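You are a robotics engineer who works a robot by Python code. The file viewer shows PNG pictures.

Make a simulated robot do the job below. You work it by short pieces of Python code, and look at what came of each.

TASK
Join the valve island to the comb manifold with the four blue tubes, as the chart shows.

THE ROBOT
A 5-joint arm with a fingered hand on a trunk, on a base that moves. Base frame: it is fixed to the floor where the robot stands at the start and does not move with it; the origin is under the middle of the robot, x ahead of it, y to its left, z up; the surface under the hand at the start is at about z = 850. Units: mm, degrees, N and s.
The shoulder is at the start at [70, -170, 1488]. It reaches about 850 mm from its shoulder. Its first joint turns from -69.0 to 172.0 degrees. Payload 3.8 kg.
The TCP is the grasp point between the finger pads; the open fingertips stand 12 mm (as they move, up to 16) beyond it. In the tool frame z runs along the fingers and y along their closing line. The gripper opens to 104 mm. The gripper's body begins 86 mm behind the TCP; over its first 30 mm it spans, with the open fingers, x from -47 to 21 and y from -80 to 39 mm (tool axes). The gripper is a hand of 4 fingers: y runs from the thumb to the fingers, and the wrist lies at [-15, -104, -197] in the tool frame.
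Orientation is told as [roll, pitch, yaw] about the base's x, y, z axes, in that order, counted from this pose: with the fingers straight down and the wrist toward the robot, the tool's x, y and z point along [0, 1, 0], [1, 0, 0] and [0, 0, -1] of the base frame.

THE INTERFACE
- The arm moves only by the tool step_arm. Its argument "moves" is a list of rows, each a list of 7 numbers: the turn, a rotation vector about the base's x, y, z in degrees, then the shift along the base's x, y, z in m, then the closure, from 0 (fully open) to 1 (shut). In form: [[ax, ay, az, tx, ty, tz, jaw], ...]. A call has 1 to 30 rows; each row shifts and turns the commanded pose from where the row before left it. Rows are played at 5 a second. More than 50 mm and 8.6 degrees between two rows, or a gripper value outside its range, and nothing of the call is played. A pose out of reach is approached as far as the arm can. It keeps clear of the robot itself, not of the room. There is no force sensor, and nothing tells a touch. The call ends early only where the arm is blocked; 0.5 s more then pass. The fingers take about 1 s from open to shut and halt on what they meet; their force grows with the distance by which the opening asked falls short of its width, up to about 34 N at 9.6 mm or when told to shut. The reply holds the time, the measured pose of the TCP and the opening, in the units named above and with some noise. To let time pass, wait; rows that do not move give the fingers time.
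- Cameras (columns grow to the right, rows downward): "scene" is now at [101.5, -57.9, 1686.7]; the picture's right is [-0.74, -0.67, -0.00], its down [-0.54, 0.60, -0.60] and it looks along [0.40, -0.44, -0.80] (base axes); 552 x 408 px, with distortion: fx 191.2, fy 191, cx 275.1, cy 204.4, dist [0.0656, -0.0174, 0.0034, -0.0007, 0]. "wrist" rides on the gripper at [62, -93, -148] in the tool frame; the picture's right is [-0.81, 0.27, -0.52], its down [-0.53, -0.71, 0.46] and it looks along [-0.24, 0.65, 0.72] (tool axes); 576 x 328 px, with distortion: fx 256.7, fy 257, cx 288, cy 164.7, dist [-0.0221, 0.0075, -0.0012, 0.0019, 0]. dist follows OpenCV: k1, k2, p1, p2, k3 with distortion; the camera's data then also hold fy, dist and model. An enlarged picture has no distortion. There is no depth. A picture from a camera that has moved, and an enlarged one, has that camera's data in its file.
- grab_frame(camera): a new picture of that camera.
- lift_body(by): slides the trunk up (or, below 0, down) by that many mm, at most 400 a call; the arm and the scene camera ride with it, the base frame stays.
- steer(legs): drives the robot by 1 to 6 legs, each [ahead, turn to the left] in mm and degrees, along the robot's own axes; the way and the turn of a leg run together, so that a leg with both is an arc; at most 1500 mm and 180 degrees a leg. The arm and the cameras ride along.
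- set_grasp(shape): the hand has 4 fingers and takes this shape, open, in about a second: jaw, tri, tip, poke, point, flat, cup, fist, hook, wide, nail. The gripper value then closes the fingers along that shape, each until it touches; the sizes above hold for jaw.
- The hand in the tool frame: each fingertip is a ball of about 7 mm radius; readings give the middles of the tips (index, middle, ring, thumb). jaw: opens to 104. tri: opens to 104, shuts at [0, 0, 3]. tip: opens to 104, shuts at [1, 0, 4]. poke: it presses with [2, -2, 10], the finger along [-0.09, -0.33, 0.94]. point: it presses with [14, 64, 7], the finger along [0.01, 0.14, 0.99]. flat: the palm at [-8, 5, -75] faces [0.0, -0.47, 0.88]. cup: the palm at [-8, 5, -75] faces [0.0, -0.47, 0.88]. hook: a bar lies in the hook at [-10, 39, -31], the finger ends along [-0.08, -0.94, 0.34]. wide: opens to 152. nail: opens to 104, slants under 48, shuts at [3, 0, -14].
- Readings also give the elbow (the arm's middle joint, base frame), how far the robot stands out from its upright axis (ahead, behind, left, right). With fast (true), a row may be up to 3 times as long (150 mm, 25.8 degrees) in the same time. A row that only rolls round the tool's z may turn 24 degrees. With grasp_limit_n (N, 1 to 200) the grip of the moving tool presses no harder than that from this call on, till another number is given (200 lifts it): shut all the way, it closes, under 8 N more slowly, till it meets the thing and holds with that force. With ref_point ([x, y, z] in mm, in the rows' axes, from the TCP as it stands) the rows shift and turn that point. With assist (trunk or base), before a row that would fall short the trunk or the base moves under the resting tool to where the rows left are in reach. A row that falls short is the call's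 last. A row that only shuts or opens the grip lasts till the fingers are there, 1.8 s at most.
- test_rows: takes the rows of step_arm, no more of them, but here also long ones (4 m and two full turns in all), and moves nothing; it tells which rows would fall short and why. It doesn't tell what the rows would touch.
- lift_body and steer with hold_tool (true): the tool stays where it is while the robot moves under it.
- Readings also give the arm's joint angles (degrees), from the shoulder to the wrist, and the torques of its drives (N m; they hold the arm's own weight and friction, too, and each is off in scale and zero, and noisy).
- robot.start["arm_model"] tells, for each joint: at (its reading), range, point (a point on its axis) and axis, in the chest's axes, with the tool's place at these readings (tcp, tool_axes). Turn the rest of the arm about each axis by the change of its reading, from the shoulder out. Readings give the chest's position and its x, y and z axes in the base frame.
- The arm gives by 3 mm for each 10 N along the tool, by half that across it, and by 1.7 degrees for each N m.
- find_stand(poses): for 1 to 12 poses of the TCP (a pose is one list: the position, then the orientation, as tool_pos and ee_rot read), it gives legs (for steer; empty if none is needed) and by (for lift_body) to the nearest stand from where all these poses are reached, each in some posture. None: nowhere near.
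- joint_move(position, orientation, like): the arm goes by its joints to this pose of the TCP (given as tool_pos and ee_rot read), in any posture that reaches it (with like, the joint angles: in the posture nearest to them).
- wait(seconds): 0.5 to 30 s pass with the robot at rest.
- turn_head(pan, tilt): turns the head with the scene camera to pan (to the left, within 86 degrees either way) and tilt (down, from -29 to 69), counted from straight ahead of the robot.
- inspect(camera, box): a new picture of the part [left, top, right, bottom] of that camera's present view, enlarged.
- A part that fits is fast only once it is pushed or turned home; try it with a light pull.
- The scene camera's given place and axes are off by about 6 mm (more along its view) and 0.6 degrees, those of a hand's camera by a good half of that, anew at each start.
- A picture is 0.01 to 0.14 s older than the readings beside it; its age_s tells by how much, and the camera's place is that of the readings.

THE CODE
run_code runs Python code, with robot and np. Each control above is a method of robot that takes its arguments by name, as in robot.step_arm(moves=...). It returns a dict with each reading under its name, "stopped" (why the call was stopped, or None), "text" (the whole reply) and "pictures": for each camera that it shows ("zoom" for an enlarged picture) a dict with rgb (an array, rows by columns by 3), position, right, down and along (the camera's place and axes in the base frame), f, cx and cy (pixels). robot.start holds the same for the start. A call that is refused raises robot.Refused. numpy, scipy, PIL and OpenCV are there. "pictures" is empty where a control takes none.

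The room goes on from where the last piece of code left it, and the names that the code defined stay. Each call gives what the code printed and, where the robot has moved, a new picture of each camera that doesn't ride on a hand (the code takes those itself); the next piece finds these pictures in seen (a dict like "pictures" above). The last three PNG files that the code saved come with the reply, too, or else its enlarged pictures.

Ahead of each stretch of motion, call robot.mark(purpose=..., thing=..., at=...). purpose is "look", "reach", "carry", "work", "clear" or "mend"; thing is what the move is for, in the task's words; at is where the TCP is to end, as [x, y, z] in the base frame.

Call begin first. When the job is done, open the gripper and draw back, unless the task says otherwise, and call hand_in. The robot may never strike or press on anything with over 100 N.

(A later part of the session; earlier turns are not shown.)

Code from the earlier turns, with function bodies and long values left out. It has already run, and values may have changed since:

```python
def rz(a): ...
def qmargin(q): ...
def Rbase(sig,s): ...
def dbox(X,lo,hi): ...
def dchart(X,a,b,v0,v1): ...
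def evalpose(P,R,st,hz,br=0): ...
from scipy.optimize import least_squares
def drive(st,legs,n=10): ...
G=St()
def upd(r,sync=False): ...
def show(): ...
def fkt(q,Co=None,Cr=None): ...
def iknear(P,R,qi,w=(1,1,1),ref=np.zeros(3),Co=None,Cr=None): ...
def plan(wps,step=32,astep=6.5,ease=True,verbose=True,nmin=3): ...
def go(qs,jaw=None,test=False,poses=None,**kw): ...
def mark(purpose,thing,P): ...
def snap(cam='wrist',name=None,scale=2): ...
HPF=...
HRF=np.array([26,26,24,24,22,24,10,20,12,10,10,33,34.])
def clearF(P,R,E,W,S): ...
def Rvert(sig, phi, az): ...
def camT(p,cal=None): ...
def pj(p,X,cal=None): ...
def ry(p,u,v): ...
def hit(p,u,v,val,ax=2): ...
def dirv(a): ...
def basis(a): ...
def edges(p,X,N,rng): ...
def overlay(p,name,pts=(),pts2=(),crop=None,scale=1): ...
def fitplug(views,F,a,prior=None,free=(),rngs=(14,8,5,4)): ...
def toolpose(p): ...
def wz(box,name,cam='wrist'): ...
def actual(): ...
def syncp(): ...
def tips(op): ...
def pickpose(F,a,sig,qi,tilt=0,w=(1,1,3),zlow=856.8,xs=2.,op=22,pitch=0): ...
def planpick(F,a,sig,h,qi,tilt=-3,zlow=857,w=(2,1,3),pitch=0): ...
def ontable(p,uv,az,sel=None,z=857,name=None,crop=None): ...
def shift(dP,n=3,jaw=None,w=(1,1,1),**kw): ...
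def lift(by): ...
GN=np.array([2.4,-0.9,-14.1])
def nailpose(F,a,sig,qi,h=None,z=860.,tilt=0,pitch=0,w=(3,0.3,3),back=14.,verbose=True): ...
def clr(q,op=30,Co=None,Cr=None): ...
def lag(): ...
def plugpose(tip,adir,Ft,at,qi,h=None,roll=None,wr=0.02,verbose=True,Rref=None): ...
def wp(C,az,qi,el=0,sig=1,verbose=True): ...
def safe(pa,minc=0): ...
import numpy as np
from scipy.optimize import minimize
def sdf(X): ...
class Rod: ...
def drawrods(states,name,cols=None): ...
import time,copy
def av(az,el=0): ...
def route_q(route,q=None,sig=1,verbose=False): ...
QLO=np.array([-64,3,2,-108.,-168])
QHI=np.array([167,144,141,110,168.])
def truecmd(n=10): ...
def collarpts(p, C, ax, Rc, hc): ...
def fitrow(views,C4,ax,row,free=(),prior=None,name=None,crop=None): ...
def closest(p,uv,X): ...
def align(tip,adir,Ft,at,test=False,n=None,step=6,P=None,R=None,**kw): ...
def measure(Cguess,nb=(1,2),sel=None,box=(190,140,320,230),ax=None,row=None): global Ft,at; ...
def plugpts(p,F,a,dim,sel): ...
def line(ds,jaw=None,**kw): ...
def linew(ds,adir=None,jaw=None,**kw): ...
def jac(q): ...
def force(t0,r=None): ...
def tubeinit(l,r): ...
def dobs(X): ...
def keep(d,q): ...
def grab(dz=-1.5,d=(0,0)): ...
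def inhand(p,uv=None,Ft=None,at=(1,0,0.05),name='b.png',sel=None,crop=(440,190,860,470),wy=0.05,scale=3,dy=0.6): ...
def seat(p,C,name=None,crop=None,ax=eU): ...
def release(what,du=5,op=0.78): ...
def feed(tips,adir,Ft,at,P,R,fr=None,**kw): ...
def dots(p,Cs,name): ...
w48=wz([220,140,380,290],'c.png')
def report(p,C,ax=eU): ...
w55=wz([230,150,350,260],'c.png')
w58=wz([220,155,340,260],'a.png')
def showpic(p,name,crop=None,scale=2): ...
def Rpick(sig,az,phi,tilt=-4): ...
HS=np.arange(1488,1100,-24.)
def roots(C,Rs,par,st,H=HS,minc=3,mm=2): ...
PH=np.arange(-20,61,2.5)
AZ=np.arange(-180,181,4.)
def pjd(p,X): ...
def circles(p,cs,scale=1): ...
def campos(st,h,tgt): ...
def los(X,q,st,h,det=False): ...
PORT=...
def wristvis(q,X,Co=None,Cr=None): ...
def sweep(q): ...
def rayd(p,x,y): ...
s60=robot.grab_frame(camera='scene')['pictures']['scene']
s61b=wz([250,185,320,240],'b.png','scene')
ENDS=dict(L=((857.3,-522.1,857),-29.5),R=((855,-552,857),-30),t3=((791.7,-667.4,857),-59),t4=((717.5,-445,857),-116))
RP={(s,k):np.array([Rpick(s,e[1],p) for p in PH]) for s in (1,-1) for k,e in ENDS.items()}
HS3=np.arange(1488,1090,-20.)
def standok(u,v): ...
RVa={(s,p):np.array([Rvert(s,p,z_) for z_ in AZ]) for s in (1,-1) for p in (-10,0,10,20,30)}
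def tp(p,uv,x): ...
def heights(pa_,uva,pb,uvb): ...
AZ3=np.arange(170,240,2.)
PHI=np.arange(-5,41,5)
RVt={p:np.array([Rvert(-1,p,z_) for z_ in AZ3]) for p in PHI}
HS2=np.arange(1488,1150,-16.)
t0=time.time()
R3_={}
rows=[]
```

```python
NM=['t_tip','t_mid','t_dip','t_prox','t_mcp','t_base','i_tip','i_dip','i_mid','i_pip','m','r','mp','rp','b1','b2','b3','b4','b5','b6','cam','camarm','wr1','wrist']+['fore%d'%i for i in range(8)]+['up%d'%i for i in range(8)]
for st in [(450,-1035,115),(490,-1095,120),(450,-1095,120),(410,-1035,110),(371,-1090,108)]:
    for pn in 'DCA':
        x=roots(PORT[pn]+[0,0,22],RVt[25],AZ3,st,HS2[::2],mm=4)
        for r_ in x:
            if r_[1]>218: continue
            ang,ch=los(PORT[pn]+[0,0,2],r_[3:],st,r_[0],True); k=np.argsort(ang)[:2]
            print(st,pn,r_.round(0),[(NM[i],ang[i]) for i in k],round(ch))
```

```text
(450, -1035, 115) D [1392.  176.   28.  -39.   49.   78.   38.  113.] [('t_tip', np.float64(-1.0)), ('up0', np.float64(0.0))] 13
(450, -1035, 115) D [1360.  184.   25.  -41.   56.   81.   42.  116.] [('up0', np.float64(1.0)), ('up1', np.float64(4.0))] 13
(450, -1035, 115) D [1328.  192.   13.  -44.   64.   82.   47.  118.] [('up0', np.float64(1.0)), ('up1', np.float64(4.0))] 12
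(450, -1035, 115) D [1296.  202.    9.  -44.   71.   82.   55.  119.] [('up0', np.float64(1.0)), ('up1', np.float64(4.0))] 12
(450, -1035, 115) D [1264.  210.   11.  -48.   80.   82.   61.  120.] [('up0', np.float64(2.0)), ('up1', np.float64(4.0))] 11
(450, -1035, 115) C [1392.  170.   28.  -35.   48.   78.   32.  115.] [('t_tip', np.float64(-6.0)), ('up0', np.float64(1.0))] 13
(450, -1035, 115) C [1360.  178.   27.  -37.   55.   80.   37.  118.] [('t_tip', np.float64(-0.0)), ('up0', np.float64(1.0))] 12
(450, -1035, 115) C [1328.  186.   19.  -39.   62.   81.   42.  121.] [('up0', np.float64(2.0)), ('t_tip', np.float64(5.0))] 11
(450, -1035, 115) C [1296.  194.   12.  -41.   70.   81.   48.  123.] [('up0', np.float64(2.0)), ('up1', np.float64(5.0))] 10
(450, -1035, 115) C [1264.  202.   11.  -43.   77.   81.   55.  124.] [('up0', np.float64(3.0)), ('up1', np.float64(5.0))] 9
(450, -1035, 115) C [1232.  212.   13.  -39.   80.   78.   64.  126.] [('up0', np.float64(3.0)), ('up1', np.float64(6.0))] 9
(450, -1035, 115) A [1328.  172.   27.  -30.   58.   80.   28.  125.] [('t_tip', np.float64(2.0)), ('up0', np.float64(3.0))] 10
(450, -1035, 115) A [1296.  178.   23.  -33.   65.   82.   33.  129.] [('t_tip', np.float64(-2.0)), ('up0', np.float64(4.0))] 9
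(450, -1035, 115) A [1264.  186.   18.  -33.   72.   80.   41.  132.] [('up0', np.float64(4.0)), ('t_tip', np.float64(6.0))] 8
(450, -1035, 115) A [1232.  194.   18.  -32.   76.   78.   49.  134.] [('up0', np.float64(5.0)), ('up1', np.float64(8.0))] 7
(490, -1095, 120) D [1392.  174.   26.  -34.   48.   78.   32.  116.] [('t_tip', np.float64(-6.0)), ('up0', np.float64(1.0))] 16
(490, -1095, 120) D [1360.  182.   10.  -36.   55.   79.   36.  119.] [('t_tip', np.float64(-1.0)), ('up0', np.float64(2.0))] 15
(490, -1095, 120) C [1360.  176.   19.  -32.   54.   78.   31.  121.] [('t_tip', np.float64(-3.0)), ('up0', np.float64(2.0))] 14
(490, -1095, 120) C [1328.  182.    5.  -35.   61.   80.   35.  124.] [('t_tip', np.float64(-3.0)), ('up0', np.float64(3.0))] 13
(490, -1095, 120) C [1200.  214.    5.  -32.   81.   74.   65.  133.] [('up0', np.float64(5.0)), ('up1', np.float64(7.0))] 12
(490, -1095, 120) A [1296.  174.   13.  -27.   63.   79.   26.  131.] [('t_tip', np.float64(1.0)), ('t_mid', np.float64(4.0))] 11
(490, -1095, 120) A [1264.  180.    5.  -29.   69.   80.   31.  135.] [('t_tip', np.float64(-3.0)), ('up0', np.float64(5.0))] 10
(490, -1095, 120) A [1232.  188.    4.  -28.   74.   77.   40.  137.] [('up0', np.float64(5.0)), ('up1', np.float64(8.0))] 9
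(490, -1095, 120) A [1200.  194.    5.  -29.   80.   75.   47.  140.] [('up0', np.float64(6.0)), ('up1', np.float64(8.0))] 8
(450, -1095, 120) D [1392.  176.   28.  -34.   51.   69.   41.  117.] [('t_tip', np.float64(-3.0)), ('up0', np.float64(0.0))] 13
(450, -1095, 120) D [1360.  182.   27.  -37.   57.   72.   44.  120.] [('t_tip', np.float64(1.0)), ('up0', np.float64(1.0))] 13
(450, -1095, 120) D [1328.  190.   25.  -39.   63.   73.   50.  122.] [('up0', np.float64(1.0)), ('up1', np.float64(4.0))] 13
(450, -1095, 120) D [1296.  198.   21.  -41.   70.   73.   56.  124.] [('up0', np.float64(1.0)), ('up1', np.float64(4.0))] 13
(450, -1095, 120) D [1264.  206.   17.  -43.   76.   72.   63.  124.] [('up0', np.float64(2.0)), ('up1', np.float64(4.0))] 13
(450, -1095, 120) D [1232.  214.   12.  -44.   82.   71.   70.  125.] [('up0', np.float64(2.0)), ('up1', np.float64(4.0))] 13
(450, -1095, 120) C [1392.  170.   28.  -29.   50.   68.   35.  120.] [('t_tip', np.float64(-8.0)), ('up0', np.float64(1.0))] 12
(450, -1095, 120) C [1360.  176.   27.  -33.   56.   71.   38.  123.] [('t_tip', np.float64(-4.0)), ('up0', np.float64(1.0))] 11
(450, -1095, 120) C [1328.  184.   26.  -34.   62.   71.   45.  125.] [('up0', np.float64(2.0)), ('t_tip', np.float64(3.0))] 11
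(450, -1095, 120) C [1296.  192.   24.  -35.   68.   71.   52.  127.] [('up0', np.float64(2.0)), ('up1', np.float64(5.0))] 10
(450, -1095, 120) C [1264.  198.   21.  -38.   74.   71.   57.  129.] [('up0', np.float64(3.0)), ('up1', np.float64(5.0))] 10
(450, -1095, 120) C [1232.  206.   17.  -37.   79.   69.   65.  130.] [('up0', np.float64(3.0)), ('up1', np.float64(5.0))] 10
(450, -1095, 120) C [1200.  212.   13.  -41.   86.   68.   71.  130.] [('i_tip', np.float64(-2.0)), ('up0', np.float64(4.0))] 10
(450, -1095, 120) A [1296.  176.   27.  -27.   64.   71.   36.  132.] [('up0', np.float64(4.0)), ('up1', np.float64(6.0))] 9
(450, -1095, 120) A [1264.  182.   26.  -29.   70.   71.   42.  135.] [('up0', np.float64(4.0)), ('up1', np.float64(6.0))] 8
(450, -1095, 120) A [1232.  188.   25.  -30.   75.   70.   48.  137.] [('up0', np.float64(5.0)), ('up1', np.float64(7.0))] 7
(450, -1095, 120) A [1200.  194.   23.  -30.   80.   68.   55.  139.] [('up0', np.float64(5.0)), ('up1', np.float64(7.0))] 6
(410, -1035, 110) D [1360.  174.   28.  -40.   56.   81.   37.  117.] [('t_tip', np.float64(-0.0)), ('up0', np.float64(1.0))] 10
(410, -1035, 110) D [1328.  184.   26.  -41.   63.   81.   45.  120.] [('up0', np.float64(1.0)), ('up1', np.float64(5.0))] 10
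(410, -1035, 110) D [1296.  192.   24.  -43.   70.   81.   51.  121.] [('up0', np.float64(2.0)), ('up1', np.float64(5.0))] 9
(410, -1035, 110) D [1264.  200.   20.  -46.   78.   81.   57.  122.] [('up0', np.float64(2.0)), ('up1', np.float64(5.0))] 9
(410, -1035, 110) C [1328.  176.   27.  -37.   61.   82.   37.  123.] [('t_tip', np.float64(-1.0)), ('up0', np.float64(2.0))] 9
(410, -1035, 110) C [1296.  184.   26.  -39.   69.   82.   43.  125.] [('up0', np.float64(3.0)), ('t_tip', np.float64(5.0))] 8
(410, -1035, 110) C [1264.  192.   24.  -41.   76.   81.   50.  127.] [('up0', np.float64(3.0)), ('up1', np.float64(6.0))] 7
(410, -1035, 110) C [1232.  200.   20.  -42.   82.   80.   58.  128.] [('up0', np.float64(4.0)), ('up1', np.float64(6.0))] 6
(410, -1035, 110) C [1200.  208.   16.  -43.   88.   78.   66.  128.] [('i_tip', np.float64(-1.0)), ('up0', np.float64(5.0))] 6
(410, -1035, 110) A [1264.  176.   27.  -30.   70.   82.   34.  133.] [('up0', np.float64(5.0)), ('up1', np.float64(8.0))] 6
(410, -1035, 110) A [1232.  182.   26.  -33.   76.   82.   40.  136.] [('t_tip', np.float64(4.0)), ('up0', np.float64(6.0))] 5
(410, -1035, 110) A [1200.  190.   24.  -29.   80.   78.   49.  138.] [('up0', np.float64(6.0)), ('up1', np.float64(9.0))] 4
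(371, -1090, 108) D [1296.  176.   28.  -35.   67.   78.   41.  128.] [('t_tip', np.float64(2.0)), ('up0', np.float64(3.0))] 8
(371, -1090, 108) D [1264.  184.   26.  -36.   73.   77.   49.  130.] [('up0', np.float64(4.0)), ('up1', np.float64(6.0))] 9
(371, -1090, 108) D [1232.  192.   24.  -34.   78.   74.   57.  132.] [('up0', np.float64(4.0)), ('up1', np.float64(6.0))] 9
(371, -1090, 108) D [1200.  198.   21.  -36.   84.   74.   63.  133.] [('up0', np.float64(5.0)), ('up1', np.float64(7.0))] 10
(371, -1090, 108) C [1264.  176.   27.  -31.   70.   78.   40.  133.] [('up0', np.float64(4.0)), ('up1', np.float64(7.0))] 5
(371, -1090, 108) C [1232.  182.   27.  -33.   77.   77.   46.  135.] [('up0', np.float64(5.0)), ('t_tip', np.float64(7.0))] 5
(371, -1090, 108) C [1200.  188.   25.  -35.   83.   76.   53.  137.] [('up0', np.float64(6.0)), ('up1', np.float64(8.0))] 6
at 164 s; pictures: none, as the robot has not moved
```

```python
def dobs(X):
    rack=dbox(X,(395,-28,850),(643,126,1019))
    isl=np.minimum(dbox(X,(660,-345,850),(720,-171,920)),dbox(X,(665,-328,850),(717,-187,945)))
    return np.stack([dchart(X,(379,850),(534,1116),-703,-264), dbox(X,(614,-322,885),(662,-195,903)), rack,
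        959-X[...,0], dbox(X,(330,-758,810),(956,2000,850)), isl, dbox(X,(651,-617,850),(695,-458,887)),
        dbox(X,(664,-601,850),(681,-476,903)), dbox(X,(400,-500,850),(575,-474,1000))],-1)
HPF0,HRF0=HPF,HRF
HPF=np.array([[-25,-55,-125],[0,-55,-125],[-25,-20,-90],[0,-20,-90],[-25,12,-70],[0,15,-68],[-25,-7,-56],[0,-47,-58],[2,-39,-22],[3,33,-22],[-9,-4,-47],[65,-101,-157],[-15,-71,-153],[4,39,-38],[-27,22,-46]],float)
HRF=np.array([26,26,24,24,22,24,9,13,11,8,9,22,34,9,9.])
def roots(C,Rs,par,st,H=HS,minc=3,mm=2,why=False):
    Rs=Rs[:,None]; P=np.array(C,float)-Rs@GN; out=[]
    for br in (0,1):
        with np.errstate(invalid='ignore'):
            q,res,E,W,S=evalpose(P,Rs,st,H[None,:],br)
            sc=(res[1:]*res[:-1]<=0)&(np.abs(res[1:]-res[:-1])<40)
        i,j=np.nonzero(sc)
        if not len(i): continue
        i=i+(np.abs(res[i+1,j])<np.abs(res[i,j])); k=(qmargin(q[i,j])>mm)&(q[i,j,2]>18); i,j=i[k],j[k]
        if not len(i): continue
        d=clearF(P[i,0],Rs[i,0],E[i,j],W[i,j],np.broadcast_to(S,E.shape)[i,j]); d[:,20:22,4]=99; d[:,20:22,6:8]+=10; c=d.min((-1,-2)); k=c>minc
        w=d.reshape(len(d),-1).argmin(1)
        out.append(np.column_stack([H[j[k]],par[i[k]],c[k],q[i[k],j[k]]]+([w[k]//9,w[k]%9] if why else [])))
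    return np.vstack(out) if out else np.zeros((0,10 if why else 8))
PH2=np.arange(-25,46,2.5); AZ4=np.arange(170,240,2.)
RV4={(s,p):np.array([Rvert(s,p,z_) for z_ in AZ4]) for s in (1,-1) for p in range(-10,46,5)}
R4={(s,dy,tl):np.array([Rpick(s,-116+dy,p,tl) for p in PH2]) for s in (1,-1) for dy in (0,-10*s) for tl in (-2,-8)}
res4=[]; t0=time.time()
for u in range(410,620,30):
  for v in (-1035,-1060,-1090):
    for hd in range(110,170,5):
        st=(u,v,hd)
        for (s,dy,tl),Rs in R4.items():
            x=roots(ENDS['t4'][0],Rs,PH2,st,HS3,minc=4,mm=4,why=True)
            for p in range(-10,46,5):
                xx=x[np.abs(x[:,1]-p)<2.6]
                if not len(xx): continue
                y=roots(PORT['B']+[0,0,18],RV4[s,p],AZ4,st,HS3,minc=4,mm=4,why=True); y=y[(y[:,1]>=(192 if s>0 else 198))&(y[:,1]<220)]
                if len(y): a_=xx[xx[:,2].argmax()]; b_=y[y[:,2].argmax()]; res4.append((min(a_[2],b_[2]),st,s,dy,tl,a_,b_))
print(time.time()-t0,len(res4)); res4.sort(key=lambda r:-r[0])
for s in (1,-1):
    for r_ in [r_ for r_ in res4 if r_[2]==s][:22]: print(r_[1:5],r_[5].round(0),r_[6].round(0))
```

```text
17.92942476272583 39
((590, -1060, 130), 1, 0, -2) [1208.   18.   20.  -55.  102.   74.   44.   92.   26.    4.] [1108.  192.   20.  -46.  108.   71.  105.  -35.   20.    7.]
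((560, -1035, 125), 1, 0, -2) [1168.   25.   15.  -51.  105.   74.   54.   97.   26.    4.] [1148.  196.   21.  -58.  118.   72.  101.  -44.   20.    7.]
((590, -1060, 130), 1, 0, -8) [1128.   32.   12.  -48.  101.   65.   67.  101.   26.    4.] [1168.  192.   21.  -57.  113.   71.   96.  -38.   20.    7.]
((560, -1035, 125), 1, -10, -2) [1188.   28.   12.  -52.  102.   76.   48.  102.    4.    3.] [1148.  196.   21.  -58.  118.   72.  101.  -44.   20.    7.]
((590, -1060, 130), 1, 0, -2) [1148.   30.   12.  -51.  104.   67.   62.  102.   26.    4.] [1168.  192.   21.  -57.  113.   71.   96.  -38.   20.    7.]
((560, -1035, 125), 1, 0, -8) [1148.   28.   10.  -47.  102.   72.   60.   96.    4.    3.] [1148.  196.   21.  -58.  118.   72.  101.  -44.   20.    7.]
((590, -1035, 130), 1, 0, -2) [1248.   12.   10.  -57.   99.   82.   32.   86.    4.    3.] [1108.  192.   12.  -44.  103.   75.  106.  -39.   23.    4.]
((590, -1035, 130), 1, 0, -2) [1248.   12.   10.  -57.   99.   82.   32.   86.    4.    3.] [1128.  194.   19.  -50.  107.   74.  104.  -42.   20.    7.]
((590, -1060, 130), 1, -10, -2) [1168.   32.    9.  -50.   99.   70.   55.  108.    4.    3.] [1168.  192.   21.  -57.  113.   71.   96.  -38.   20.    7.]
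((590, -1060, 130), 1, -10, -2) [1228.   18.    8.  -54.   99.   79.   34.   97.    4.    3.] [1108.  192.   20.  -46.  108.   71.  105.  -35.   20.    7.]
((470, -1035, 125), -1, 10, -2) [1388.   18.   10.   31.   34.   29.  -98.  108.   23.    5.] [1308.  198.   10.  -38.   63.   66.   62.  125.   26.    6.]
((500, -1060, 135), -1, 10, -8) [1368.   18.    9.   34.   39.   18.  -97.  111.   18.    6.] [1348.  198.   10.  -35.   56.   52.   67.  123.   26.    6.]
((530, -1060, 135), -1, 10, -8) [1368.   18.    9.   35.   37.   21. -100.  113.   18.    6.] [1348.  200.   10.  -35.   56.   57.   63.  123.   26.    6.]
((530, -1060, 130), -1, 10, -2) [1368.   18.   10.   34.   34.   29. -102.  111.   23.    5.] [1308.  202.    9.  -36.   63.   67.   59.  126.   26.    6.]
((470, -1035, 130), -1, 10, -8) [1368.   20.    8.   29.   38.   29. -103.  108.   23.    5.] [1328.  200.   10.  -38.   60.   57.   69.  123.   26.    6.]
((440, -1035, 125), -1, 10, -2) [1408.   12.   10.   28.   35.   28.  -90.  111.   18.    6.] [1288.  198.    7.  -37.   64.   58.   72.  128.   26.    6.]
((440, -1060, 125), -1, 10, -2) [1348.   15.   11.   31.   38.   34. -101.  105.   18.    6.] [1268.  198.    7.  -34.   66.   57.   72.  132.   26.    6.]
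((470, -1035, 130), -1, 10, -8) [1388.   15.    8.   25.   36.   32. -100.  113.   18.    6.] [1328.  198.    7.  -34.   57.   53.   73.  125.   26.    6.]
((500, -1035, 130), -1, 10, -8) [1388.   12.    7.   23.   34.   40. -103.  117.   18.    6.] [1328.  198.    7.  -36.   57.   60.   66.  125.   26.    6.]
((500, -1090, 130), -1, 10, -2) [1328.   15.   11.   36.   39.   30. -103.  107.   18.    6.] [1288.  198.    7.  -31.   62.   57.   67.  132.   26.    6.]
((530, -1060, 135), -1, 10, -8) [1368.   18.    9.   35.   37.   21. -100.  113.   18.    6.] [1348.  198.    7.  -31.   53.   53.   67.  125.   26.    6.]
((530, -1090, 130), -1, 0, -2) [1328.   12.    9.   43.   36.   20. -102.  118.   18.    6.] [1288.  198.    7.  -31.   62.   64.   60.  132.   26.    6.]
((410, -1035, 120), -1, 0, -2) [1348.   15.    8.   35.   36.   30. -102.  110.   23.    5.] [1248.  200.    6.  -34.   69.   59.   75.  133.   26.    6.]
((410, -1035, 120), -1, 10, -2) [1348.   15.   11.   27.   37.   43. -104.  104.   18.    6.] [1248.  200.    6.  -34.   69.   59.   75.  133.   26.    6.]
((410, -1060, 125), -1, 10, -2) [1348.   15.   11.   32.   41.   30.  -97.  103.    4.    0.] [1248.  200.    6.  -34.   68.   50.   80.  133.   26.    6.]
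((440, -1035, 130), -1, 10, -8) [1388.   15.    8.   25.   39.   29.  -96.  111.   18.    6.] [1308.  200.    6.  -35.   59.   48.   80.  127.   26.    6.]
((440, -1060, 130), -1, 10, -8) [1348.   15.    8.   28.   41.   31. -101.  108.   18.    6.] [1288.  200.    6.  -33.   62.   46.   80.  130.   26.    6.]
((470, -1035, 125), -1, 10, -2) [1408.   12.   10.   28.   33.   32.  -94.  113.   18.    6.] [1288.  200.    6.  -36.   64.   64.   68.  128.   26.    6.]
((470, -1060, 125), -1, 0, -2) [1348.   15.    8.   41.   36.   19.  -99.  114.   23.    5.] [1268.  200.    6.  -34.   66.   62.   68.  132.   26.    6.]
((470, -1060, 125), -1, 10, -2) [1348.   15.   11.   31.   36.   37. -104.  108.   18.    6.] [1268.  200.    6.  -34.   66.   62.   68.  132.   26.    6.]
((500, -1035, 125), -1, 10, -2) [1388.   12.   10.   25.   31.   43. -103.  114.   18.    6.] [1288.  200.    6.  -37.   64.   70.   62.  128.   26.    6.]
((500, -1060, 135), -1, 10, -8) [1368.   18.    9.   34.   39.   18.  -97.  111.   18.    6.] [1328.  200.    6.  -34.   56.   49.   74.  126.   26.    6.]
at 164 s; pictures: none, as the robot has not moved
```

```python
R4={(s,dy,tl):np.array([Rpick(s,-116+dy,p,tl) for p in PH2]) for s in (-1,) for dy in (0,5,10) for tl in (-2,-6)}
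RP2={k:np.array([Rpick(-1,ENDS[k][1],p,-4) for p in PH2]) for k in ('L','R','t3')}
def options(st,key,Rs,pn,az0,az1=216,n=1):
    x=roots(ENDS[key][0],Rs,PH2,st,HS4,minc=3,mm=3,why=True); o=[]
    for p in range(5,41,5):
        xx=x[np.abs(x[:,1]-p)<2.6]
        if not len(xx): continue
        y=roots(PORT[pn]+[0,0,15],RV4[-1,p],AZ4,st,HS4,minc=3,mm=3,why=True); y=y[(y[:,1]>=az0)&(y[:,1]<=az1)]
        for a_ in xx:
            for b_ in y: o.append((min(a_[2],b_[2],15)-abs(a_[0]-b_[0])/100+min(qmargin(a_[3:8]),10)/3+min(a_[5],40)/10,a_,b_))
    o.sort(key=lambda r:-r[0]); return o[:n]
HS4=np.arange(1488,1120,-12.)
for pos in [(358,-1036),(390,-1036),(420,-1036),(450,-1036)]:
    for hd in (108,114,120,126):
        st=(*pos,hd); print(st)
        for key,pn,az0 in (('t3','D',184),('L','C',198),('R','A',198)):
            for o in options(st,key,RP2[key],pn,az0): print('   ',key,o[1].round(0),o[2].round(0))
        oo=[(o,k) for k,Rs in R4.items() for o in options(st,'t4',Rs,'B',198)]
        if oo: o,k=max(oo,key=lambda t:t[0][0]-t[1][1]/5); print('    t4',o[1].round(0),o[2].round(0),k)
```

```text
(358, -1036, 108)
    t3 [1344.   30.   21.  -24.   46.  101.  -98.   79.   25.    4.] [1308.  186.   19.  -42.   69.   76.   50.  120.   26.    6.]
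    L [1332.   30.   20.  -12.   52.   80.  -64.   52.   23.    7.] [1224.  198.   15.  -45.   86.   74.   61.  125.   26.    6.]
    R [1332.   32.   13.  -18.   53.   86.  -68.   55.   23.    7.] [1128.  202.   20.  -39.   99.   68.   66.  134.   26.    6.]
(358, -1036, 114)
    t3 [1380.   35.   19.  -26.   44.   92.  -95.   81.   25.    4.] [1356.  186.   22.  -44.   64.   69.   50.  113.   25.    7.]
    L [1368.   30.   20.  -19.   53.   73.  -58.   61.   23.    7.] [1272.  198.   15.  -41.   75.   65.   65.  122.   26.    6.]
    R [1380.   30.   19.  -24.   52.   77.  -58.   65.   23.    7.] [1188.  198.   16.  -37.   85.   62.   67.  133.   26.    6.]
(358, -1036, 120)
    t3 [1416.   40.   16.  -26.   41.   80.  -92.   82.   23.    7.] [1404.  184.   23.  -45.   57.   62.   48.  108.   21.    7.]
    L [1404.   30.   20.  -23.   51.   64.  -51.   67.   23.    7.] [1296.  200.   15.  -43.   70.   56.   72.  119.   26.    6.]
    R [1404.   30.   19.  -30.   52.   71.  -53.   73.   23.    7.] [1236.  198.   16.  -36.   76.   52.   72.  129.   26.    6.]
(358, -1036, 126)
    t3 [1464.   40.   16.  -25.   38.   66.  -82.   86.   23.    7.] [1428.  186.   23.  -42.   51.   49.   57.  105.   21.    7.]
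    L [1428.   30.   20.  -26.   50.   56.  -44.   73.   23.    7.] [1320.  200.   15.  -43.   64.   46.   77.  116.   26.    6.]
    R [1416.   30.   19.  -36.   53.   66.  -49.   82.   23.    7.] [1260.  200.   16.  -35.   71.   41.   80.  126.   26.    6.]
(390, -1036, 108)
    t3 [1344.   22.   22.  -27.   45.  107.  -97.   86.   25.    4.] [1296.  186.   15.  -41.   68.   81.   48.  122.   26.    6.]
    L [1320.   30.   20.  -12.   51.   87.  -71.   51.   23.    7.] [1236.  198.   15.  -38.   80.   79.   55.  126.   26.    6.]
    R [1308.   32.   13.  -19.   54.   94.  -76.   56.   23.    7.] [1152.  198.   20.  -33.   93.   77.   54.  136.   26.    6.]
(390, -1036, 114)
    t3 [1380.   28.   21.  -29.   44.   99.  -94.   88.   25.    4.] [1356.  184.   19.  -42.   60.   73.   48.  115.   26.    6.]
    L [1356.   30.   20.  -20.   53.   81.  -65.   61.   23.    7.] [1272.  200.   15.  -42.   76.   71.   60.  122.   26.    6.]
    R [1356.   30.   19.  -27.   55.   87.  -67.   68.   23.    7.] [1200.  198.   16.  -37.   84.   69.   61.  132.   26.    6.]
(390, -1036, 120)
    t3 [1404.   38.   18.  -27.   41.   88.  -97.   85.   23.    7.] [1404.  184.   22.  -42.   54.   64.   49.  109.   21.    7.]
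    L [1392.   30.   20.  -25.   52.   73.  -58.   69.   23.    7.] [1308.  200.   15.  -43.   69.   63.   65.  118.   26.    6.]
    R [1392.   30.   19.  -31.   53.   79.  -60.   75.   23.    7.] [1248.  198.   16.  -38.   77.   60.   65.  128.   26.    6.]
    t4 [1344.   18.   10.   31.   38.   35. -101.  100.    4.    0.] [1260.  198.    8.  -35.   69.   57.   73.  130.   26.    6.] (-1, 10, -2)
(390, -1036, 126)
    t3 [1452.   38.   18.  -28.   38.   75.  -87.   89.   23.    7.] [1440.  184.   23.  -43.   50.   57.   49.  104.   21.    7.]
    L [1416.   30.   20.  -29.   51.   66.  -53.   76.   23.    7.] [1344.  198.   15.  -42.   61.   53.   69.  115.   26.    6.]
    R [1416.   28.   21.  -37.   52.   73.  -53.   84.   25.    4.] [1284.  198.   16.  -38.   70.   50.   70.  124.   26.    6.]
(420, -1036, 108)
    t3 [1320.   20.   23.  -27.   45.  115. -102.   87.   25.    4.] [1284.  186.   12.  -40.   66.   85.   47.  125.   26.    6.]
    L [1296.   30.   20.  -12.   51.   94.  -79.   51.   23.    7.] [1236.  198.   15.  -37.   80.   85.   49.  126.   26.    6.]
    R [1284.   32.   13.  -18.   54.  101.  -84.   56.   23.    7.] [1152.  198.   20.  -33.   94.   83.   48.  137.   26.    6.]
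(420, -1036, 114)
    t3 [1356.   25.   22.  -30.   44.  107. -100.   90.   25.    4.] [1344.  184.   16.  -42.   59.   77.   47.  117.   26.    6.]
    L [1344.   30.   20.  -19.   52.   87.  -71.   61.   23.    7.] [1272.  200.   15.  -44.   77.   78.   54.  121.   26.    6.]
    R [1344.   30.   19.  -26.   54.   93.  -73.   67.   23.    7.] [1128.  212.   18.  -32.   93.   70.   71.  136.   26.    6.]
(420, -1036, 120)
    t3 [1404.   28.   21.  -32.   41.   96.  -93.   94.   25.    4.] [1392.  184.   19.  -42.   53.   69.   48.  111.   26.    6.]
    L [1380.   30.   20.  -25.   52.   80.  -65.   69.   23.    7.] [1320.  198.   15.  -43.   67.   69.   57.  117.   26.    6.]
    R [1380.   30.   19.  -32.   53.   86.  -67.   75.   23.    7.] [1260.  198.   16.  -36.   75.   65.   59.  127.   26.    6.]
    t4 [1356.   12.    9.   32.   35.   34. -102.  113.   18.    6.] [1248.  200.    3.  -33.   68.   61.   73.  133.   26.    6.] (-1, 0, -2)
(420, -1036, 126)
    t3 [1440.   32.   20.  -31.   38.   85.  -90.   94.   25.    4.] [1440.  184.   22.  -40.   47.   58.   50.  106.   21.    7.]
    L [1404.   30.   20.  -31.   52.   74.  -60.   78.   23.    7.] [1344.  200.   15.  -44.   62.   60.   64.  115.   26.    6.]
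    R [1404.   30.   19.  -37.   52.   80.  -62.   82.   23.    7.] [1296.  198.   16.  -39.   69.   56.   64.  123.   26.    6.]
    t4 [1368.   18.   10.   29.   38.   29.  -98.  106.   18.    6.] [1296.  198.    8.  -39.   64.   54.   73.  125.   26.    6.] (-1, 10, -6)
(450, -1036, 108)
    t3 [1308.    8.   24.  -34.   48.  123.  -96.  100.   25.    4.] [1272.  184.    6.  -36.   60.   87.   48.  129.   26.    6.]
    L [1248.   32.   14.   -9.   52.  104.  -91.   48.   23.    7.] [1152.  216.    4.  -37.   96.   87.   61.  130.    4.    3.]
    R [1260.   32.   13.  -16.   53.  108.  -92.   54.   23.    7.] [1128.  202.   11.  -34.  100.   87.   48.  138.    4.    3.]
(450, -1036, 114)
    t3 [1344.   15.   23.  -35.   45.  115.  -97.  100.   25.    4.] [1320.  186.    9.  -38.   56.   78.   52.  123.   26.    6.]
    L [1308.   32.   14.  -18.   53.   96.  -82.   59.   23.    7.] [1272.  204.   12.  -45.   81.   85.   47.  119.    4.    3.]
    R [1320.   30.   19.  -26.   55.  100.  -81.   67.   23.    7.] [1176.  204.   16.  -36.   89.   78.   55.  134.   26.    6.]
(450, -1036, 120)
    t3 [1380.   25.   22.  -33.   41.  105.  -99.   96.   25.    4.] [1380.  184.   16.  -42.   52.   73.   47.  114.   26.    6.]
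    L [1368.   30.   20.  -25.   51.   86.  -71.   69.   23.    7.] [1320.  198.   15.  -44.   68.   76.   51.  117.   26.    6.]
    R [1368.   28.   21.  -33.   54.   92.  -71.   78.   25.    4.] [1260.  198.   16.  -38.   76.   72.   53.  127.   26.    6.]
(450, -1036, 126)
    t3 [1416.   35.   19.  -30.   37.   92. -100.   92.   25.    4.] [1416.  190.   21.  -44.   52.   68.   46.  106.   26.    6.]
    L [1404.   28.   21.  -31.   51.   79.  -62.   79.   25.    4.] [1356.  198.   15.  -44.   61.   66.   56.  114.   26.    6.]
    R [1392.   30.   19.  -37.   52.   86.  -68.   83.   23.    7.] [1296.  200.   16.  -38.   70.   62.   60.  123.   26.    6.]
    t4 [1380.   12.    6.   34.   36.   22.  -97.  118.   23.    5.] [1296.  198.    4.  -35.   62.   57.   71.  128.   26.    6.] (-1, 0, -6)
at 164 s; pictures: none, as the robot has not moved
```

```python
oS,AS=camT(dict(s60,cam='scene')); oS=G.Cr.T@(oS-G.Co); AS=G.Cr.T@AS; print(oS)
def scenepx(X,st,h):
    Cr=rz(st[2]); d=(np.array(X)-np.array([st[0],st[1],h])-Cr@oS)@(Cr@AS); return (np.array([275.1,204.4])+191.1*d[...,:2]/d[...,2:]).round(0)
for st in [(410,-1036,120),(410,-1036,124),(358,-1036,116)]:
    for h in (1400,1350,1300,1250): print(st,h,[scenepx(PORT[k],st,h).tolist() for k in 'DCBA'])
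for st in [(405,-1036,120),(410,-1036,122),(420,-1036,123)]:
    print(st)
    for key,pn,az0 in (('t3','D',192),('L','C',198),('R','A',198)):
        for o in options(st,key,RP2[key],pn,az0,n=2): print('   ',key,o[1].round(0),o[2].round(0))
    for k,Rs in R4.items():
        for o in options(st,'t4',Rs,'B',198): print('    t4',o[1].round(0),o[2].round(0),k)
```

```text
[100.83 -61.98 194.64]
(410, -1036, 120) 1400 [[311.0, 228.0], [308.0, 221.0], [305.0, 214.0], [301.0, 208.0]]
(410, -1036, 120) 1350 [[313.0, 222.0], [310.0, 214.0], [306.0, 207.0], [303.0, 201.0]]
(410, -1036, 120) 1300 [[316.0, 215.0], [312.0, 207.0], [308.0, 200.0], [304.0, 193.0]]
(410, -1036, 120) 1250 [[318.0, 207.0], [314.0, 199.0], [310.0, 192.0], [306.0, 185.0]]
(410, -1036, 124) 1400 [[320.0, 230.0], [317.0, 223.0], [314.0, 216.0], [311.0, 209.0]]
(410, -1036, 124) 1350 [[323.0, 224.0], [319.0, 216.0], [316.0, 209.0], [313.0, 202.0]]
(410, -1036, 124) 1300 [[325.0, 217.0], [322.0, 209.0], [318.0, 202.0], [315.0, 195.0]]
(410, -1036, 124) 1250 [[328.0, 209.0], [324.0, 201.0], [321.0, 193.0], [317.0, 186.0]]
(358, -1036, 116) 1400 [[314.0, 223.0], [310.0, 216.0], [306.0, 210.0], [302.0, 203.0]]
(358, -1036, 116) 1350 [[316.0, 216.0], [312.0, 209.0], [307.0, 203.0], [303.0, 197.0]]
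(358, -1036, 116) 1300 [[318.0, 209.0], [314.0, 202.0], [309.0, 195.0], [305.0, 189.0]]
(358, -1036, 116) 1250 [[321.0, 201.0], [316.0, 194.0], [311.0, 187.0], [307.0, 180.0]]
(405, -1036, 120)
    t3 [1404.   32.   20.  -30.   41.   92.  -95.   89.   25.    4.] [1368.  194.   20.  -46.   62.   70.   52.  110.   26.    6.]
    t3 [1404.   32.   20.  -30.   41.   92.  -95.   89.   25.    4.] [1356.  194.   16.  -45.   61.   67.   57.  113.   26.    6.]
    L [1380.   30.   20.  -26.   53.   78.  -62.   70.   23.    7.] [1308.  200.   15.  -45.   70.   67.   61.  118.   26.    6.]
    L [1392.   28.   21.  -26.   52.   76.  -58.   71.   25.    4.] [1308.  200.   15.  -45.   70.   67.   61.  118.   26.    6.]
    R [1380.   30.   19.  -33.   54.   84.  -64.   76.   23.    7.] [1248.  200.   16.  -36.   76.   62.   64.  128.   26.    6.]
    R [1392.   28.   21.  -32.   53.   81.  -60.   77.   25.    4.] [1248.  200.   16.  -36.   76.   62.   64.  128.   26.    6.]
    t4 [1356.   12.    9.   33.   36.   31. -100.  112.   18.    6.] [1248.  198.    4.  -35.   69.   59.   74.  132.   26.    6.] (-1, 0, -2)
    t4 [1356.   15.   10.   33.   36.   32. -100.  107.   23.    5.] [1248.  198.    4.  -35.   69.   59.   74.  132.   26.    6.] (-1, 5, -2)
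    t4 [1356.   15.   11.   29.   36.   39. -101.  104.   18.    6.] [1248.  198.    4.  -35.   69.   59.   74.  132.   26.    6.] (-1, 10, -2)
(410, -1036, 122)
    t3 [1416.   32.   20.  -30.   40.   90.  -93.   91.   25.    4.] [1380.  192.   20.  -47.   59.   69.   51.  109.   26.    6.]
    t3 [1404.   38.   18.  -28.   40.   90.  -99.   87.   23.    7.] [1392.  192.   23.  -48.   60.   71.   45.  106.   21.    7.]
    L [1392.   30.   20.  -27.   52.   76.  -61.   72.   23.    7.] [1320.  200.   15.  -45.   67.   65.   62.  117.   26.    6.]
    L [1404.   28.   21.  -27.   51.   73.  -57.   73.   25.    4.] [1320.  200.   15.  -45.   67.   65.   62.  117.   26.    6.]
    R [1392.   30.   19.  -33.   53.   82.  -63.   78.   23.    7.] [1272.  198.   16.  -37.   73.   60.   63.  126.   26.    6.]
    R [1392.   30.   19.  -33.   53.   82.  -63.   78.   23.    7.] [1260.  200.   16.  -38.   75.   60.   64.  126.   26.    6.]
    t4 [1344.   12.    6.   31.   37.   34. -104.  113.   23.    5.] [1260.  198.    4.  -36.   67.   57.   75.  131.   26.    6.] (-1, 0, -6)
    t4 [1380.   12.   10.   31.   36.   29.  -94.  110.   18.    6.] [1260.  198.    4.  -36.   67.   57.   75.  131.   26.    6.] (-1, 5, -2)
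    t4 [1368.   18.   10.   32.   37.   28.  -96.  103.   23.    5.] [1272.  198.    8.  -38.   68.   59.   71.  128.   26.    6.] (-1, 10, -2)
(420, -1036, 123)
    t3 [1416.   32.   20.  -31.   39.   91.  -95.   92.   25.    4.] [1392.  192.   20.  -45.   57.   67.   50.  108.   26.    6.]
    t3 [1416.   32.   20.  -31.   39.   91.  -95.   92.   25.    4.] [1380.  192.   17.  -44.   56.   65.   56.  111.   26.    6.]
    L [1392.   30.   20.  -28.   52.   77.  -62.   74.   23.    7.] [1332.  198.   15.  -45.   65.   66.   59.  116.   26.    6.]
    L [1404.   28.   21.  -28.   51.   75.  -58.   75.   25.    4.] [1332.  198.   15.  -45.   65.   66.   59.  116.   26.    6.]
    R [1392.   30.   19.  -34.   53.   83.  -64.   79.   23.    7.] [1272.  200.   16.  -37.   73.   60.   63.  125.   26.    6.]
    R [1392.   30.   19.  -34.   53.   83.  -64.   79.   23.    7.] [1260.  202.   16.  -39.   75.   61.   65.  126.   26.    6.]
    t4 [1368.   18.    5.   36.   37.   21.  -95.  106.   23.    5.] [1284.  198.    8.  -37.   66.   59.   70.  127.   26.    6.] (-1, 5, -2)
    t4 [1356.   12.    8.   28.   37.   38. -103.  112.   18.    6.] [1272.  198.    4.  -35.   65.   56.   74.  130.   26.    6.] (-1, 5, -6)
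    t4 [1368.   18.   10.   30.   37.   31.  -98.  104.   23.    5.] [1284.  198.    8.  -37.   66.   59.   70.  127.   26.    6.] (-1, 10, -2)
at 164 s; pictures: none, as the robot has not moved
```

```python
goal=np.array([405,-1037,120.])
def endof(x): return drive(G.st,x.reshape(-1,2),n=6)
best=[]
for seed in range(30):
    rg=np.random.default_rng(seed); x0=rg.uniform([-200,-40]*3,[200,40]*3)
    s=minimize(lambda x:np.sum(np.sqrt(x[0::2]**2+(x[1::2]*5)**2+1)),x0,method='SLSQP',constraints=[dict(type='eq',fun=lambda x:endof(x)[-1]-goal),dict(type='ineq',fun=lambda x:np.r_[endof(x)[:,2]-103,-1030-endof(x)[:,1]])])
    if s.success: best.append((s.fun,s.x))
best.sort(key=lambda b:b[0])
for b in best[:1]+best[len(best)//2:len(best)//2+1]:
    tr=drive(G.st,b[1].reshape(-1,2),n=8); print(round(b[0]),b[1].round(1),tr[::8].round(0).tolist()); sweep(G.q)
```

```text
625 [  81.6   46.5 -188.8   -4.7  115.6  -29.9] [[371.0, -1090.0, 108.0], [319.0, -1030.0, 155.0], [486.0, -1118.0, 150.0], [405.0, -1037.0, 120.0]]
[-20.7  70.4 112.5 -82.3  60.8] min [46. 20.  0.] at 19 | now P [ 803. -540. 1168.] E [ 818. -883. 1371.] | end P [ 715. -411. 1168.] W [ 601. -551. 1300.] z [ 0.6   0.19 -0.78]
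625 [  81.6   46.5 -188.8   -4.7  115.6  -29.9] [[371.0, -1090.0, 108.0], [319.0, -1030.0, 155.0], [486.0, -1118.0, 150.0], [405.0, -1037.0, 120.0]]
[-20.7  70.4 112.5 -82.3  60.8] min [46. 20.  0.] at 19 | now P [ 803. -540. 1168.] E [ 818. -883. 1371.] | end P [ 715. -411. 1168.] W [ 601. -551. 1300.] z [ 0.6   0.19 -0.78]
at 164 s; pictures: none, as the robot has not moved
```

```python
R4={(s,dy,tl):np.array([Rpick(s,-116+dy,p,tl) for p in PH2]) for s in (-1,) for dy in (0,5,10,15) for tl in (2,-2,-6,-10)}
for pos in [(360,-1036),(360,-1020),(380,-1030)]:
  for hd in (112,116,120,124,128):
    st=(*pos,hd)
    o=[(x[2]+min(x[5],40)/5-k[1]/3,k,x) for k,Rs in R4.items() for x in roots(ENDS['t4'][0],Rs,PH2,st,HS4,minc=-5,mm=2,why=True) if x[1]>=10]
    o.sort(key=lambda t:-t[0])
    for t_ in o[:2]: print(st,t_[1],t_[2].round(0))
```

```text
(360, -1036, 112) (-1, 15, 2) [1308.   10.   13.   26.   37.   56. -104.   97.   22.    6.]
(360, -1036, 112) (-1, 10, 2) [1308.   10.   11.   29.   36.   53. -105.  100.    3.    0.]
(360, -1036, 116) (-1, 15, 2) [1380.   10.   12.   27.   36.   38.  -89.  100.    4.    0.]
(360, -1036, 116) (-1, 0, 2) [1368.   10.   10.   39.   36.   21.  -88.  109.   18.    6.]
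(360, -1036, 120) (-1, 15, -6) [1344.   10.    8.   20.   40.   49.  -99.  104.   18.    6.]
(360, -1036, 120) (-1, 10, -6) [1332.   10.    5.   22.   41.   48. -102.  106.    3.    0.]
(360, -1036, 124) (-1, 15, -10) [1356.   10.   -1.   17.   42.   45.  -97.  107.    4.    0.]
(360, -1036, 124) (-1, 15, -10) [1344.   12.   -1.   19.   42.   45. -100.  104.    4.    0.]
(360, -1020, 112) (-1, 0, 2) [1332.   12.   11.   33.   35.   41. -104.  106.   18.    6.]
(360, -1020, 112) (-1, 5, 2) [1332.   12.   11.   30.   35.   46. -104.  103.    3.    0.]
(360, -1020, 116) (-1, 5, 2) [1380.   12.   12.   31.   36.   30.  -91.  105.   18.    6.]
(360, -1020, 116) (-1, 15, 2) [1392.   12.   13.   26.   36.   37.  -89.   99.   22.    6.]
(360, -1020, 120) (-1, 10, -2) [1404.   10.   10.   26.   37.   30.  -86.  107.   18.    6.]
(360, -1020, 120) (-1, 10, -2) [1392.   12.    9.   27.   38.   30.  -89.  105.    4.    0.]
(360, -1020, 124) (-1, 15, -10) [1380.   10.    2.   15.   40.   44.  -94.  109.    4.    0.]
(360, -1020, 124) (-1, 15, -10) [1368.   12.    0.   16.   41.   44.  -97.  106.    4.    0.]
(380, -1030, 116) (-1, 15, 2) [1344.   18.   15.   29.   36.   43. -101.   95.   18.    6.]
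(380, -1030, 116) (-1, 10, 2) [1356.   15.   14.   30.   36.   38.  -98.  100.   18.    6.]
(380, -1030, 120) (-1, 15, 2) [1380.   18.   15.   29.   38.   30.  -91.   96.   18.    6.]
(380, -1030, 120) (-1, 15, -2) [1368.   15.   12.   25.   38.   40.  -96.  100.   18.    6.]
(380, -1030, 124) (-1, 10, -10) [1344.   12.    7.   21.   41.   44. -104.  108.   18.    6.]
(380, -1030, 124) (-1, 10, -6) [1392.   10.    8.   23.   39.   33.  -91.  110.   18.    6.]
(380, -1030, 128) (-1, 10, -10) [1380.   12.   -3.   22.   41.   30.  -93.  110.    4.    0.]
(380, -1030, 128) (-1, 15, -10) [1392.   12.   -3.   19.   41.   33.  -90.  108.    6.    0.]
at 164 s; pictures: none, as the robot has not moved
```

```python
mark('reach','blue tube from valve 3, free end',(760,-450,1167))
r=robot.steer(legs=[[58,8]]); upd(r,True); G.P,G.R=actual(); show()
st=G.st
x=roots(ENDS['t3'][0],np.array([Rpick(-1,-59,p,-4) for p in np.arange(-10,56,1.)]),np.arange(-10,56,1.),st,HS4,minc=0,mm=0,why=True); print(x.round(0))
for p in (25,30,35,40):
    y=roots(PORT['D']+[0,0,15],RV4[-1,p],AZ4,st,HS4,why=True); print(p); print(np.array([np.r_[r_,los(PORT['D']+[0,0,2],r_[3:8],st,r_[0],True)[0][[0,1,6]],scenepx(PORT['D'],st,r_[0])] for r_ in y if 178<r_[1]<202]).round(0))
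```

```text
t 165.9 stopped None | TCP [ 701.4 -433.  1167.7] cmd [ 702.  -433.3 1168.4] rot err [0.03 0.12 0.11] | open 21.9 
 q [-20.7  70.4 112.5 -82.3  60.8] tq [ 5.44 15.88  2.39 -0.05  0.04] stand [  350.2 -1038.2   116.1] h 1487.5 
 tips [[2.4, 18.2, -14.2], [-7.7, -3.9, -46.2], [-25.3, -6.8, -56.3], [2.0, -18.7, -15.4]]
[[1368.   -1.   25.  -61.   65.  103.  -59.  140.   25.    4.]
 [1380.    0.   25.  -57.   61.  101.  -59.  133.   25.    4.]
 [1392.    1.   25.  -53.   57.   98.  -59.  128.   25.    4.]
 [1404.    3.   25.  -49.   54.   95.  -60.  122.   25.    4.]
 [1416.    5.   24.  -46.   51.   93.  -61.  117.   25.    4.]
 [1428.    9.   24.  -41.   47.   90.  -63.  110.   25.    4.]
 [1428.   26.   22.  -30.   43.   84.  -80.   91.   25.    4.]
 [1416.   31.   20.  -28.   43.   85.  -85.   86.   25.    4.]
 [1404.   35.   19.  -26.   43.   85.  -90.   83.   25.    4.]
 [1392.   38.   17.  -26.   44.   86.  -94.   81.   23.    7.]
 [1380.   41.   15.  -25.   44.   87.  -98.   78.   23.    6.]
 [1368.   44.   10.  -24.   45.   88. -101.   76.   23.    6.]
 [1356.   46.    7.  -24.   46.   89. -104.   74.   23.    6.]
 [1344.   49.    4.  -23.   46.   89. -108.   72.   23.    6.]]
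25
[[1368.  180.   17.  -37.   55.   56.   61.  118.   26.    6.    3.   25.   78.  317.  218.]
 [1356.  182.   17.  -39.   57.   58.   62.  118.   26.    6.    4.   32.   56.  317.  216.]
 [1344.  184.   16.  -41.   60.   60.   62.  119.   26.    6.   12.   41.   30.  318.  214.]
 [1332.  188.   15.  -41.   62.   59.   66.  119.   26.    6.    7.   34.   66.  318.  213.]
 [1320.  190.   14.  -43.   64.   60.   67.  120.   26.    6.   14.   46.   35.  319.  211.]
 [1308.  194.   13.  -42.   66.   59.   70.  120.   26.    6.   11.   39.   72.  319.  209.]
 [1296.  196.   12.  -44.   68.   60.   71.  120.   26.    6.   19.   54.   33.  320.  207.]
 [1284.  200.   11.  -44.   70.   60.   74.  120.   26.    6.   16.   46.   73.  321.  205.]]
30
[[1368.  182.   20.  -40.   58.   61.   56.  115.   26.    6.    3.   29.   60.  317.  218.]
 [1356.  184.   19.  -42.   60.   62.   57.  116.   26.    6.   12.   39.   32.  317.  216.]
 [1344.  188.   18.  -43.   62.   62.   60.  116.   26.    6.    7.   34.   62.  318.  214.]
 [1332.  190.   18.  -45.   65.   63.   61.  116.   26.    6.   18.   48.   25.  318.  213.]
 [1320.  194.   16.  -45.   67.   62.   65.  116.   26.    6.   12.   42.   55.  319.  211.]
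 [1308.  198.   15.  -44.   69.   61.   68.  117.   26.    6.   15.   38.   89.  319.  209.]
 [1296.  200.   15.  -47.   72.   62.   69.  116.   26.    6.   20.   55.   38.  320.  207.]]
35
[[1380.  182.   22.  -42.   59.   63.   51.  112.   21.    7.    3.   27.   63.  316.  219.]
 [1368.  184.   22.  -44.   61.   65.   52.  113.   21.    7.   12.   38.   32.  317.  218.]
 [1356.  188.   21.  -44.   63.   64.   55.  113.   25.    7.    7.   34.   55.  317.  216.]
 [1344.  192.   20.  -45.   66.   64.   58.  113.   26.    6.    9.   32.   81.  318.  214.]
 [1332.  194.   20.  -47.   68.   65.   59.  113.   26.    6.   17.   47.   34.  318.  213.]
 [1320.  198.   18.  -47.   70.   64.   62.  113.   26.    7.   14.   44.   56.  319.  211.]]
40
[[1392.  182.   23.  -43.   59.   66.   45.  109.   21.    7.    2.   25.   68.  316.  221.]
 [1380.  184.   23.  -46.   62.   68.   46.  110.   21.    7.   11.   36.   33.  316.  219.]
 [1368.  188.   23.  -46.   64.   67.   49.  110.   21.    7.    8.   34.   49.  317.  218.]
 [1356.  192.   23.  -47.   67.   67.   52.  110.   21.    7.    8.   33.   65.  317.  216.]
 [1344.  196.   21.  -47.   69.   66.   55.  109.   26.    7.   11.   34.   81.  318.  214.]
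 [1332.  198.   20.  -50.   72.   67.   56.  110.   26.    7.   26.   56.   18.  318.  213.]]
at 166 s; pictures: scene
```

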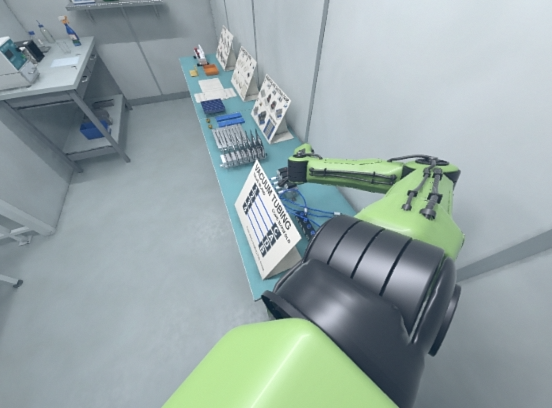

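```python
def clr(q,op=30,Co=None,Cr=None):
    P,R,E,W,S=fkt(q,Co,Cr); d=clearF(P,R,E,W,S); d[20:22,4]=99
    f=np.array([[3,1,-14],[2,-1,-14.]]); f[:,1]*=op/2+7; df=dobs(P+f@R.T)-8; df[:,4]=99
    d=np.vstack([d,df]); i,j=np.unravel_index(d.argmin(),d.shape); return d.min(),i,j
def pickq(Cc,az,sig,phi,qi,h=None,z=856.,tilt=-3,w=(1.5,0.25,3),verbose=True):
    Co=G.Co.copy()
    if h is not None: Co[2]=h
    Rb=Rbase(sig,dirv(az)); Cc=np.array([Cc[0],Cc[1],z])
    def ang(R):
        y=Rb.T@R[:,1]; a=R.T@dirv(az); return np.array([np.degrees(np.arcsin(y[2])),np.degrees(np.arctan2(a[2],sig*a[0])),np.degrees(np.arctan2(-y[0],y[1]))])
    def f(q):
        p,r=fkt(q,Co)[:2]; return np.r_[(p+r@GN-Cc)*20,(ang(r)-[tilt,phi,0])*w,0.002*(q-qi)]
    s=least_squares(f,np.clip(qi,QLO+.1,QHI-.1),bounds=(QLO,QHI)); q=s.x
    if verbose: print('q',q.round(1),'miss',round(np.linalg.norm(s.fun[:3])/20,2),'tilt,phi,yaw',ang(fkt(q,Co)[1]).round(1),'clear',np.round(clr(q,22,Co),1))
    return q
qi=np.array([-29,43,85,-83,88.])
for h in (1430,1420,1410):
    print(h); qg=pickq(ENDS['t3'][0],-59,-1,27,qi,h=h); qp=pickq(ENDS['t3'][0],-59,-1,27,qg,h=h,z=898)
```

```text
1430
q [-27.7  41.9  82.3 -80.9  87.4] miss 0.0 tilt,phi,yaw [-3.1 28.4 -0. ] clear [19.4 25.   4. ]
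q [-25.   43.6  85.8 -95.4  78.9] miss 0.0 tilt,phi,yaw [-3.7 39.6 -0.1] clear [45.7 23.   7. ]
1420
q [-27.   42.3  83.2 -84.8  85.2] miss 0.0 tilt,phi,yaw [-3.4 31.3 -0. ] clear [18.9 25.   4. ]
q [-24.5  44.1  86.6 -98.3  77.1] miss 0.0 tilt,phi,yaw [-3.7 41.8 -0.1] clear [41.4 23.   7. ]
1410
q [-26.3  42.7  84.  -88.4  83.1] miss 0.0 tilt,phi,yaw [-3.5 34.1 -0. ] clear [18.3 25.   4. ]
q [ -24.1   44.6   87.4 -101.1   75.5] miss 0.0 tilt,phi,yaw [-3.7 44.  -0.1] clear [37.5 23.   7. ]
at 166 s; pictures: none, as the robot has not moved
```

```python
mark('reach','blue tube from valve 3, free end',(792,-667,885))
lift(-56)
qg=pickq(ENDS['t3'][0],-59,-1,27,qi); qp=pickq(ENDS['t3'][0],-59,-1,27,qg,z=898)
qm=(G.q+qp)/2; qm=iknear(fkt(qm)[0]+[0,0,15],fkt(qm)[1],qm)[0]
pa=plan([qm,qp],step=36)
r=go(pa,jaw=0.8)
w64=wz([160,130,310,280],'c.png'); snap('wrist','a.png'); s64=wz([285,185,355,240],'b.png','scene')
```

```text
t 167.2 stopped None | TCP [ 701.9 -434.  1111.9] cmd [ 702.  -432.5 1112.5] rot err [-0.23  0.13  0.08] | open 21.9 
 q [-20.9  70.3 112.4 -82.   60.9] tq [ 5.26 16.07  1.98 -0.03  0.04] stand [  351.1 -1036.5   116.1] h 1433.1 
 tips [[2.4, 18.2, -14.2], [-7.7, -3.9, -46.2], [-25.3, -6.8, -56.3], [2.0, -18.7, -15.4]]
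q [-28.2  41.8  82.4 -79.7  88.4] miss 0.0 tilt,phi,yaw [-3.  27.3 -0. ] clear [19.6 25.   4. ]
q [-25.4  43.4  86.  -94.6  79.7] miss 0.0 tilt,phi,yaw [-3.7 38.8 -0.1] clear [47.2 23.   7. ]
rows 13 min clearance [11.6 23.   0. ] at row 2 joint margin 13.4
t 170.2 stopped None | TCP [ 798.6 -676.1  886.3] cmd [ 798.5 -675.8  888.6] rot err [ 0.25  0.33 -0.04] | open 21.9 
 q [-25.7  43.4  85.5 -93.7  80. ] tq [-0.28 13.23  3.09 -0.35  0.02] stand [  351.3 -1035.9   116.1] h 1433.0 
 tips [[2.4, 18.2, -14.2], [-7.7, -3.9, -46.2], [-25.3, -6.8, -56.3], [2.0, -18.7, -15.4]]
at 170 s; pictures: scene, c.png, a.png, b.png
```

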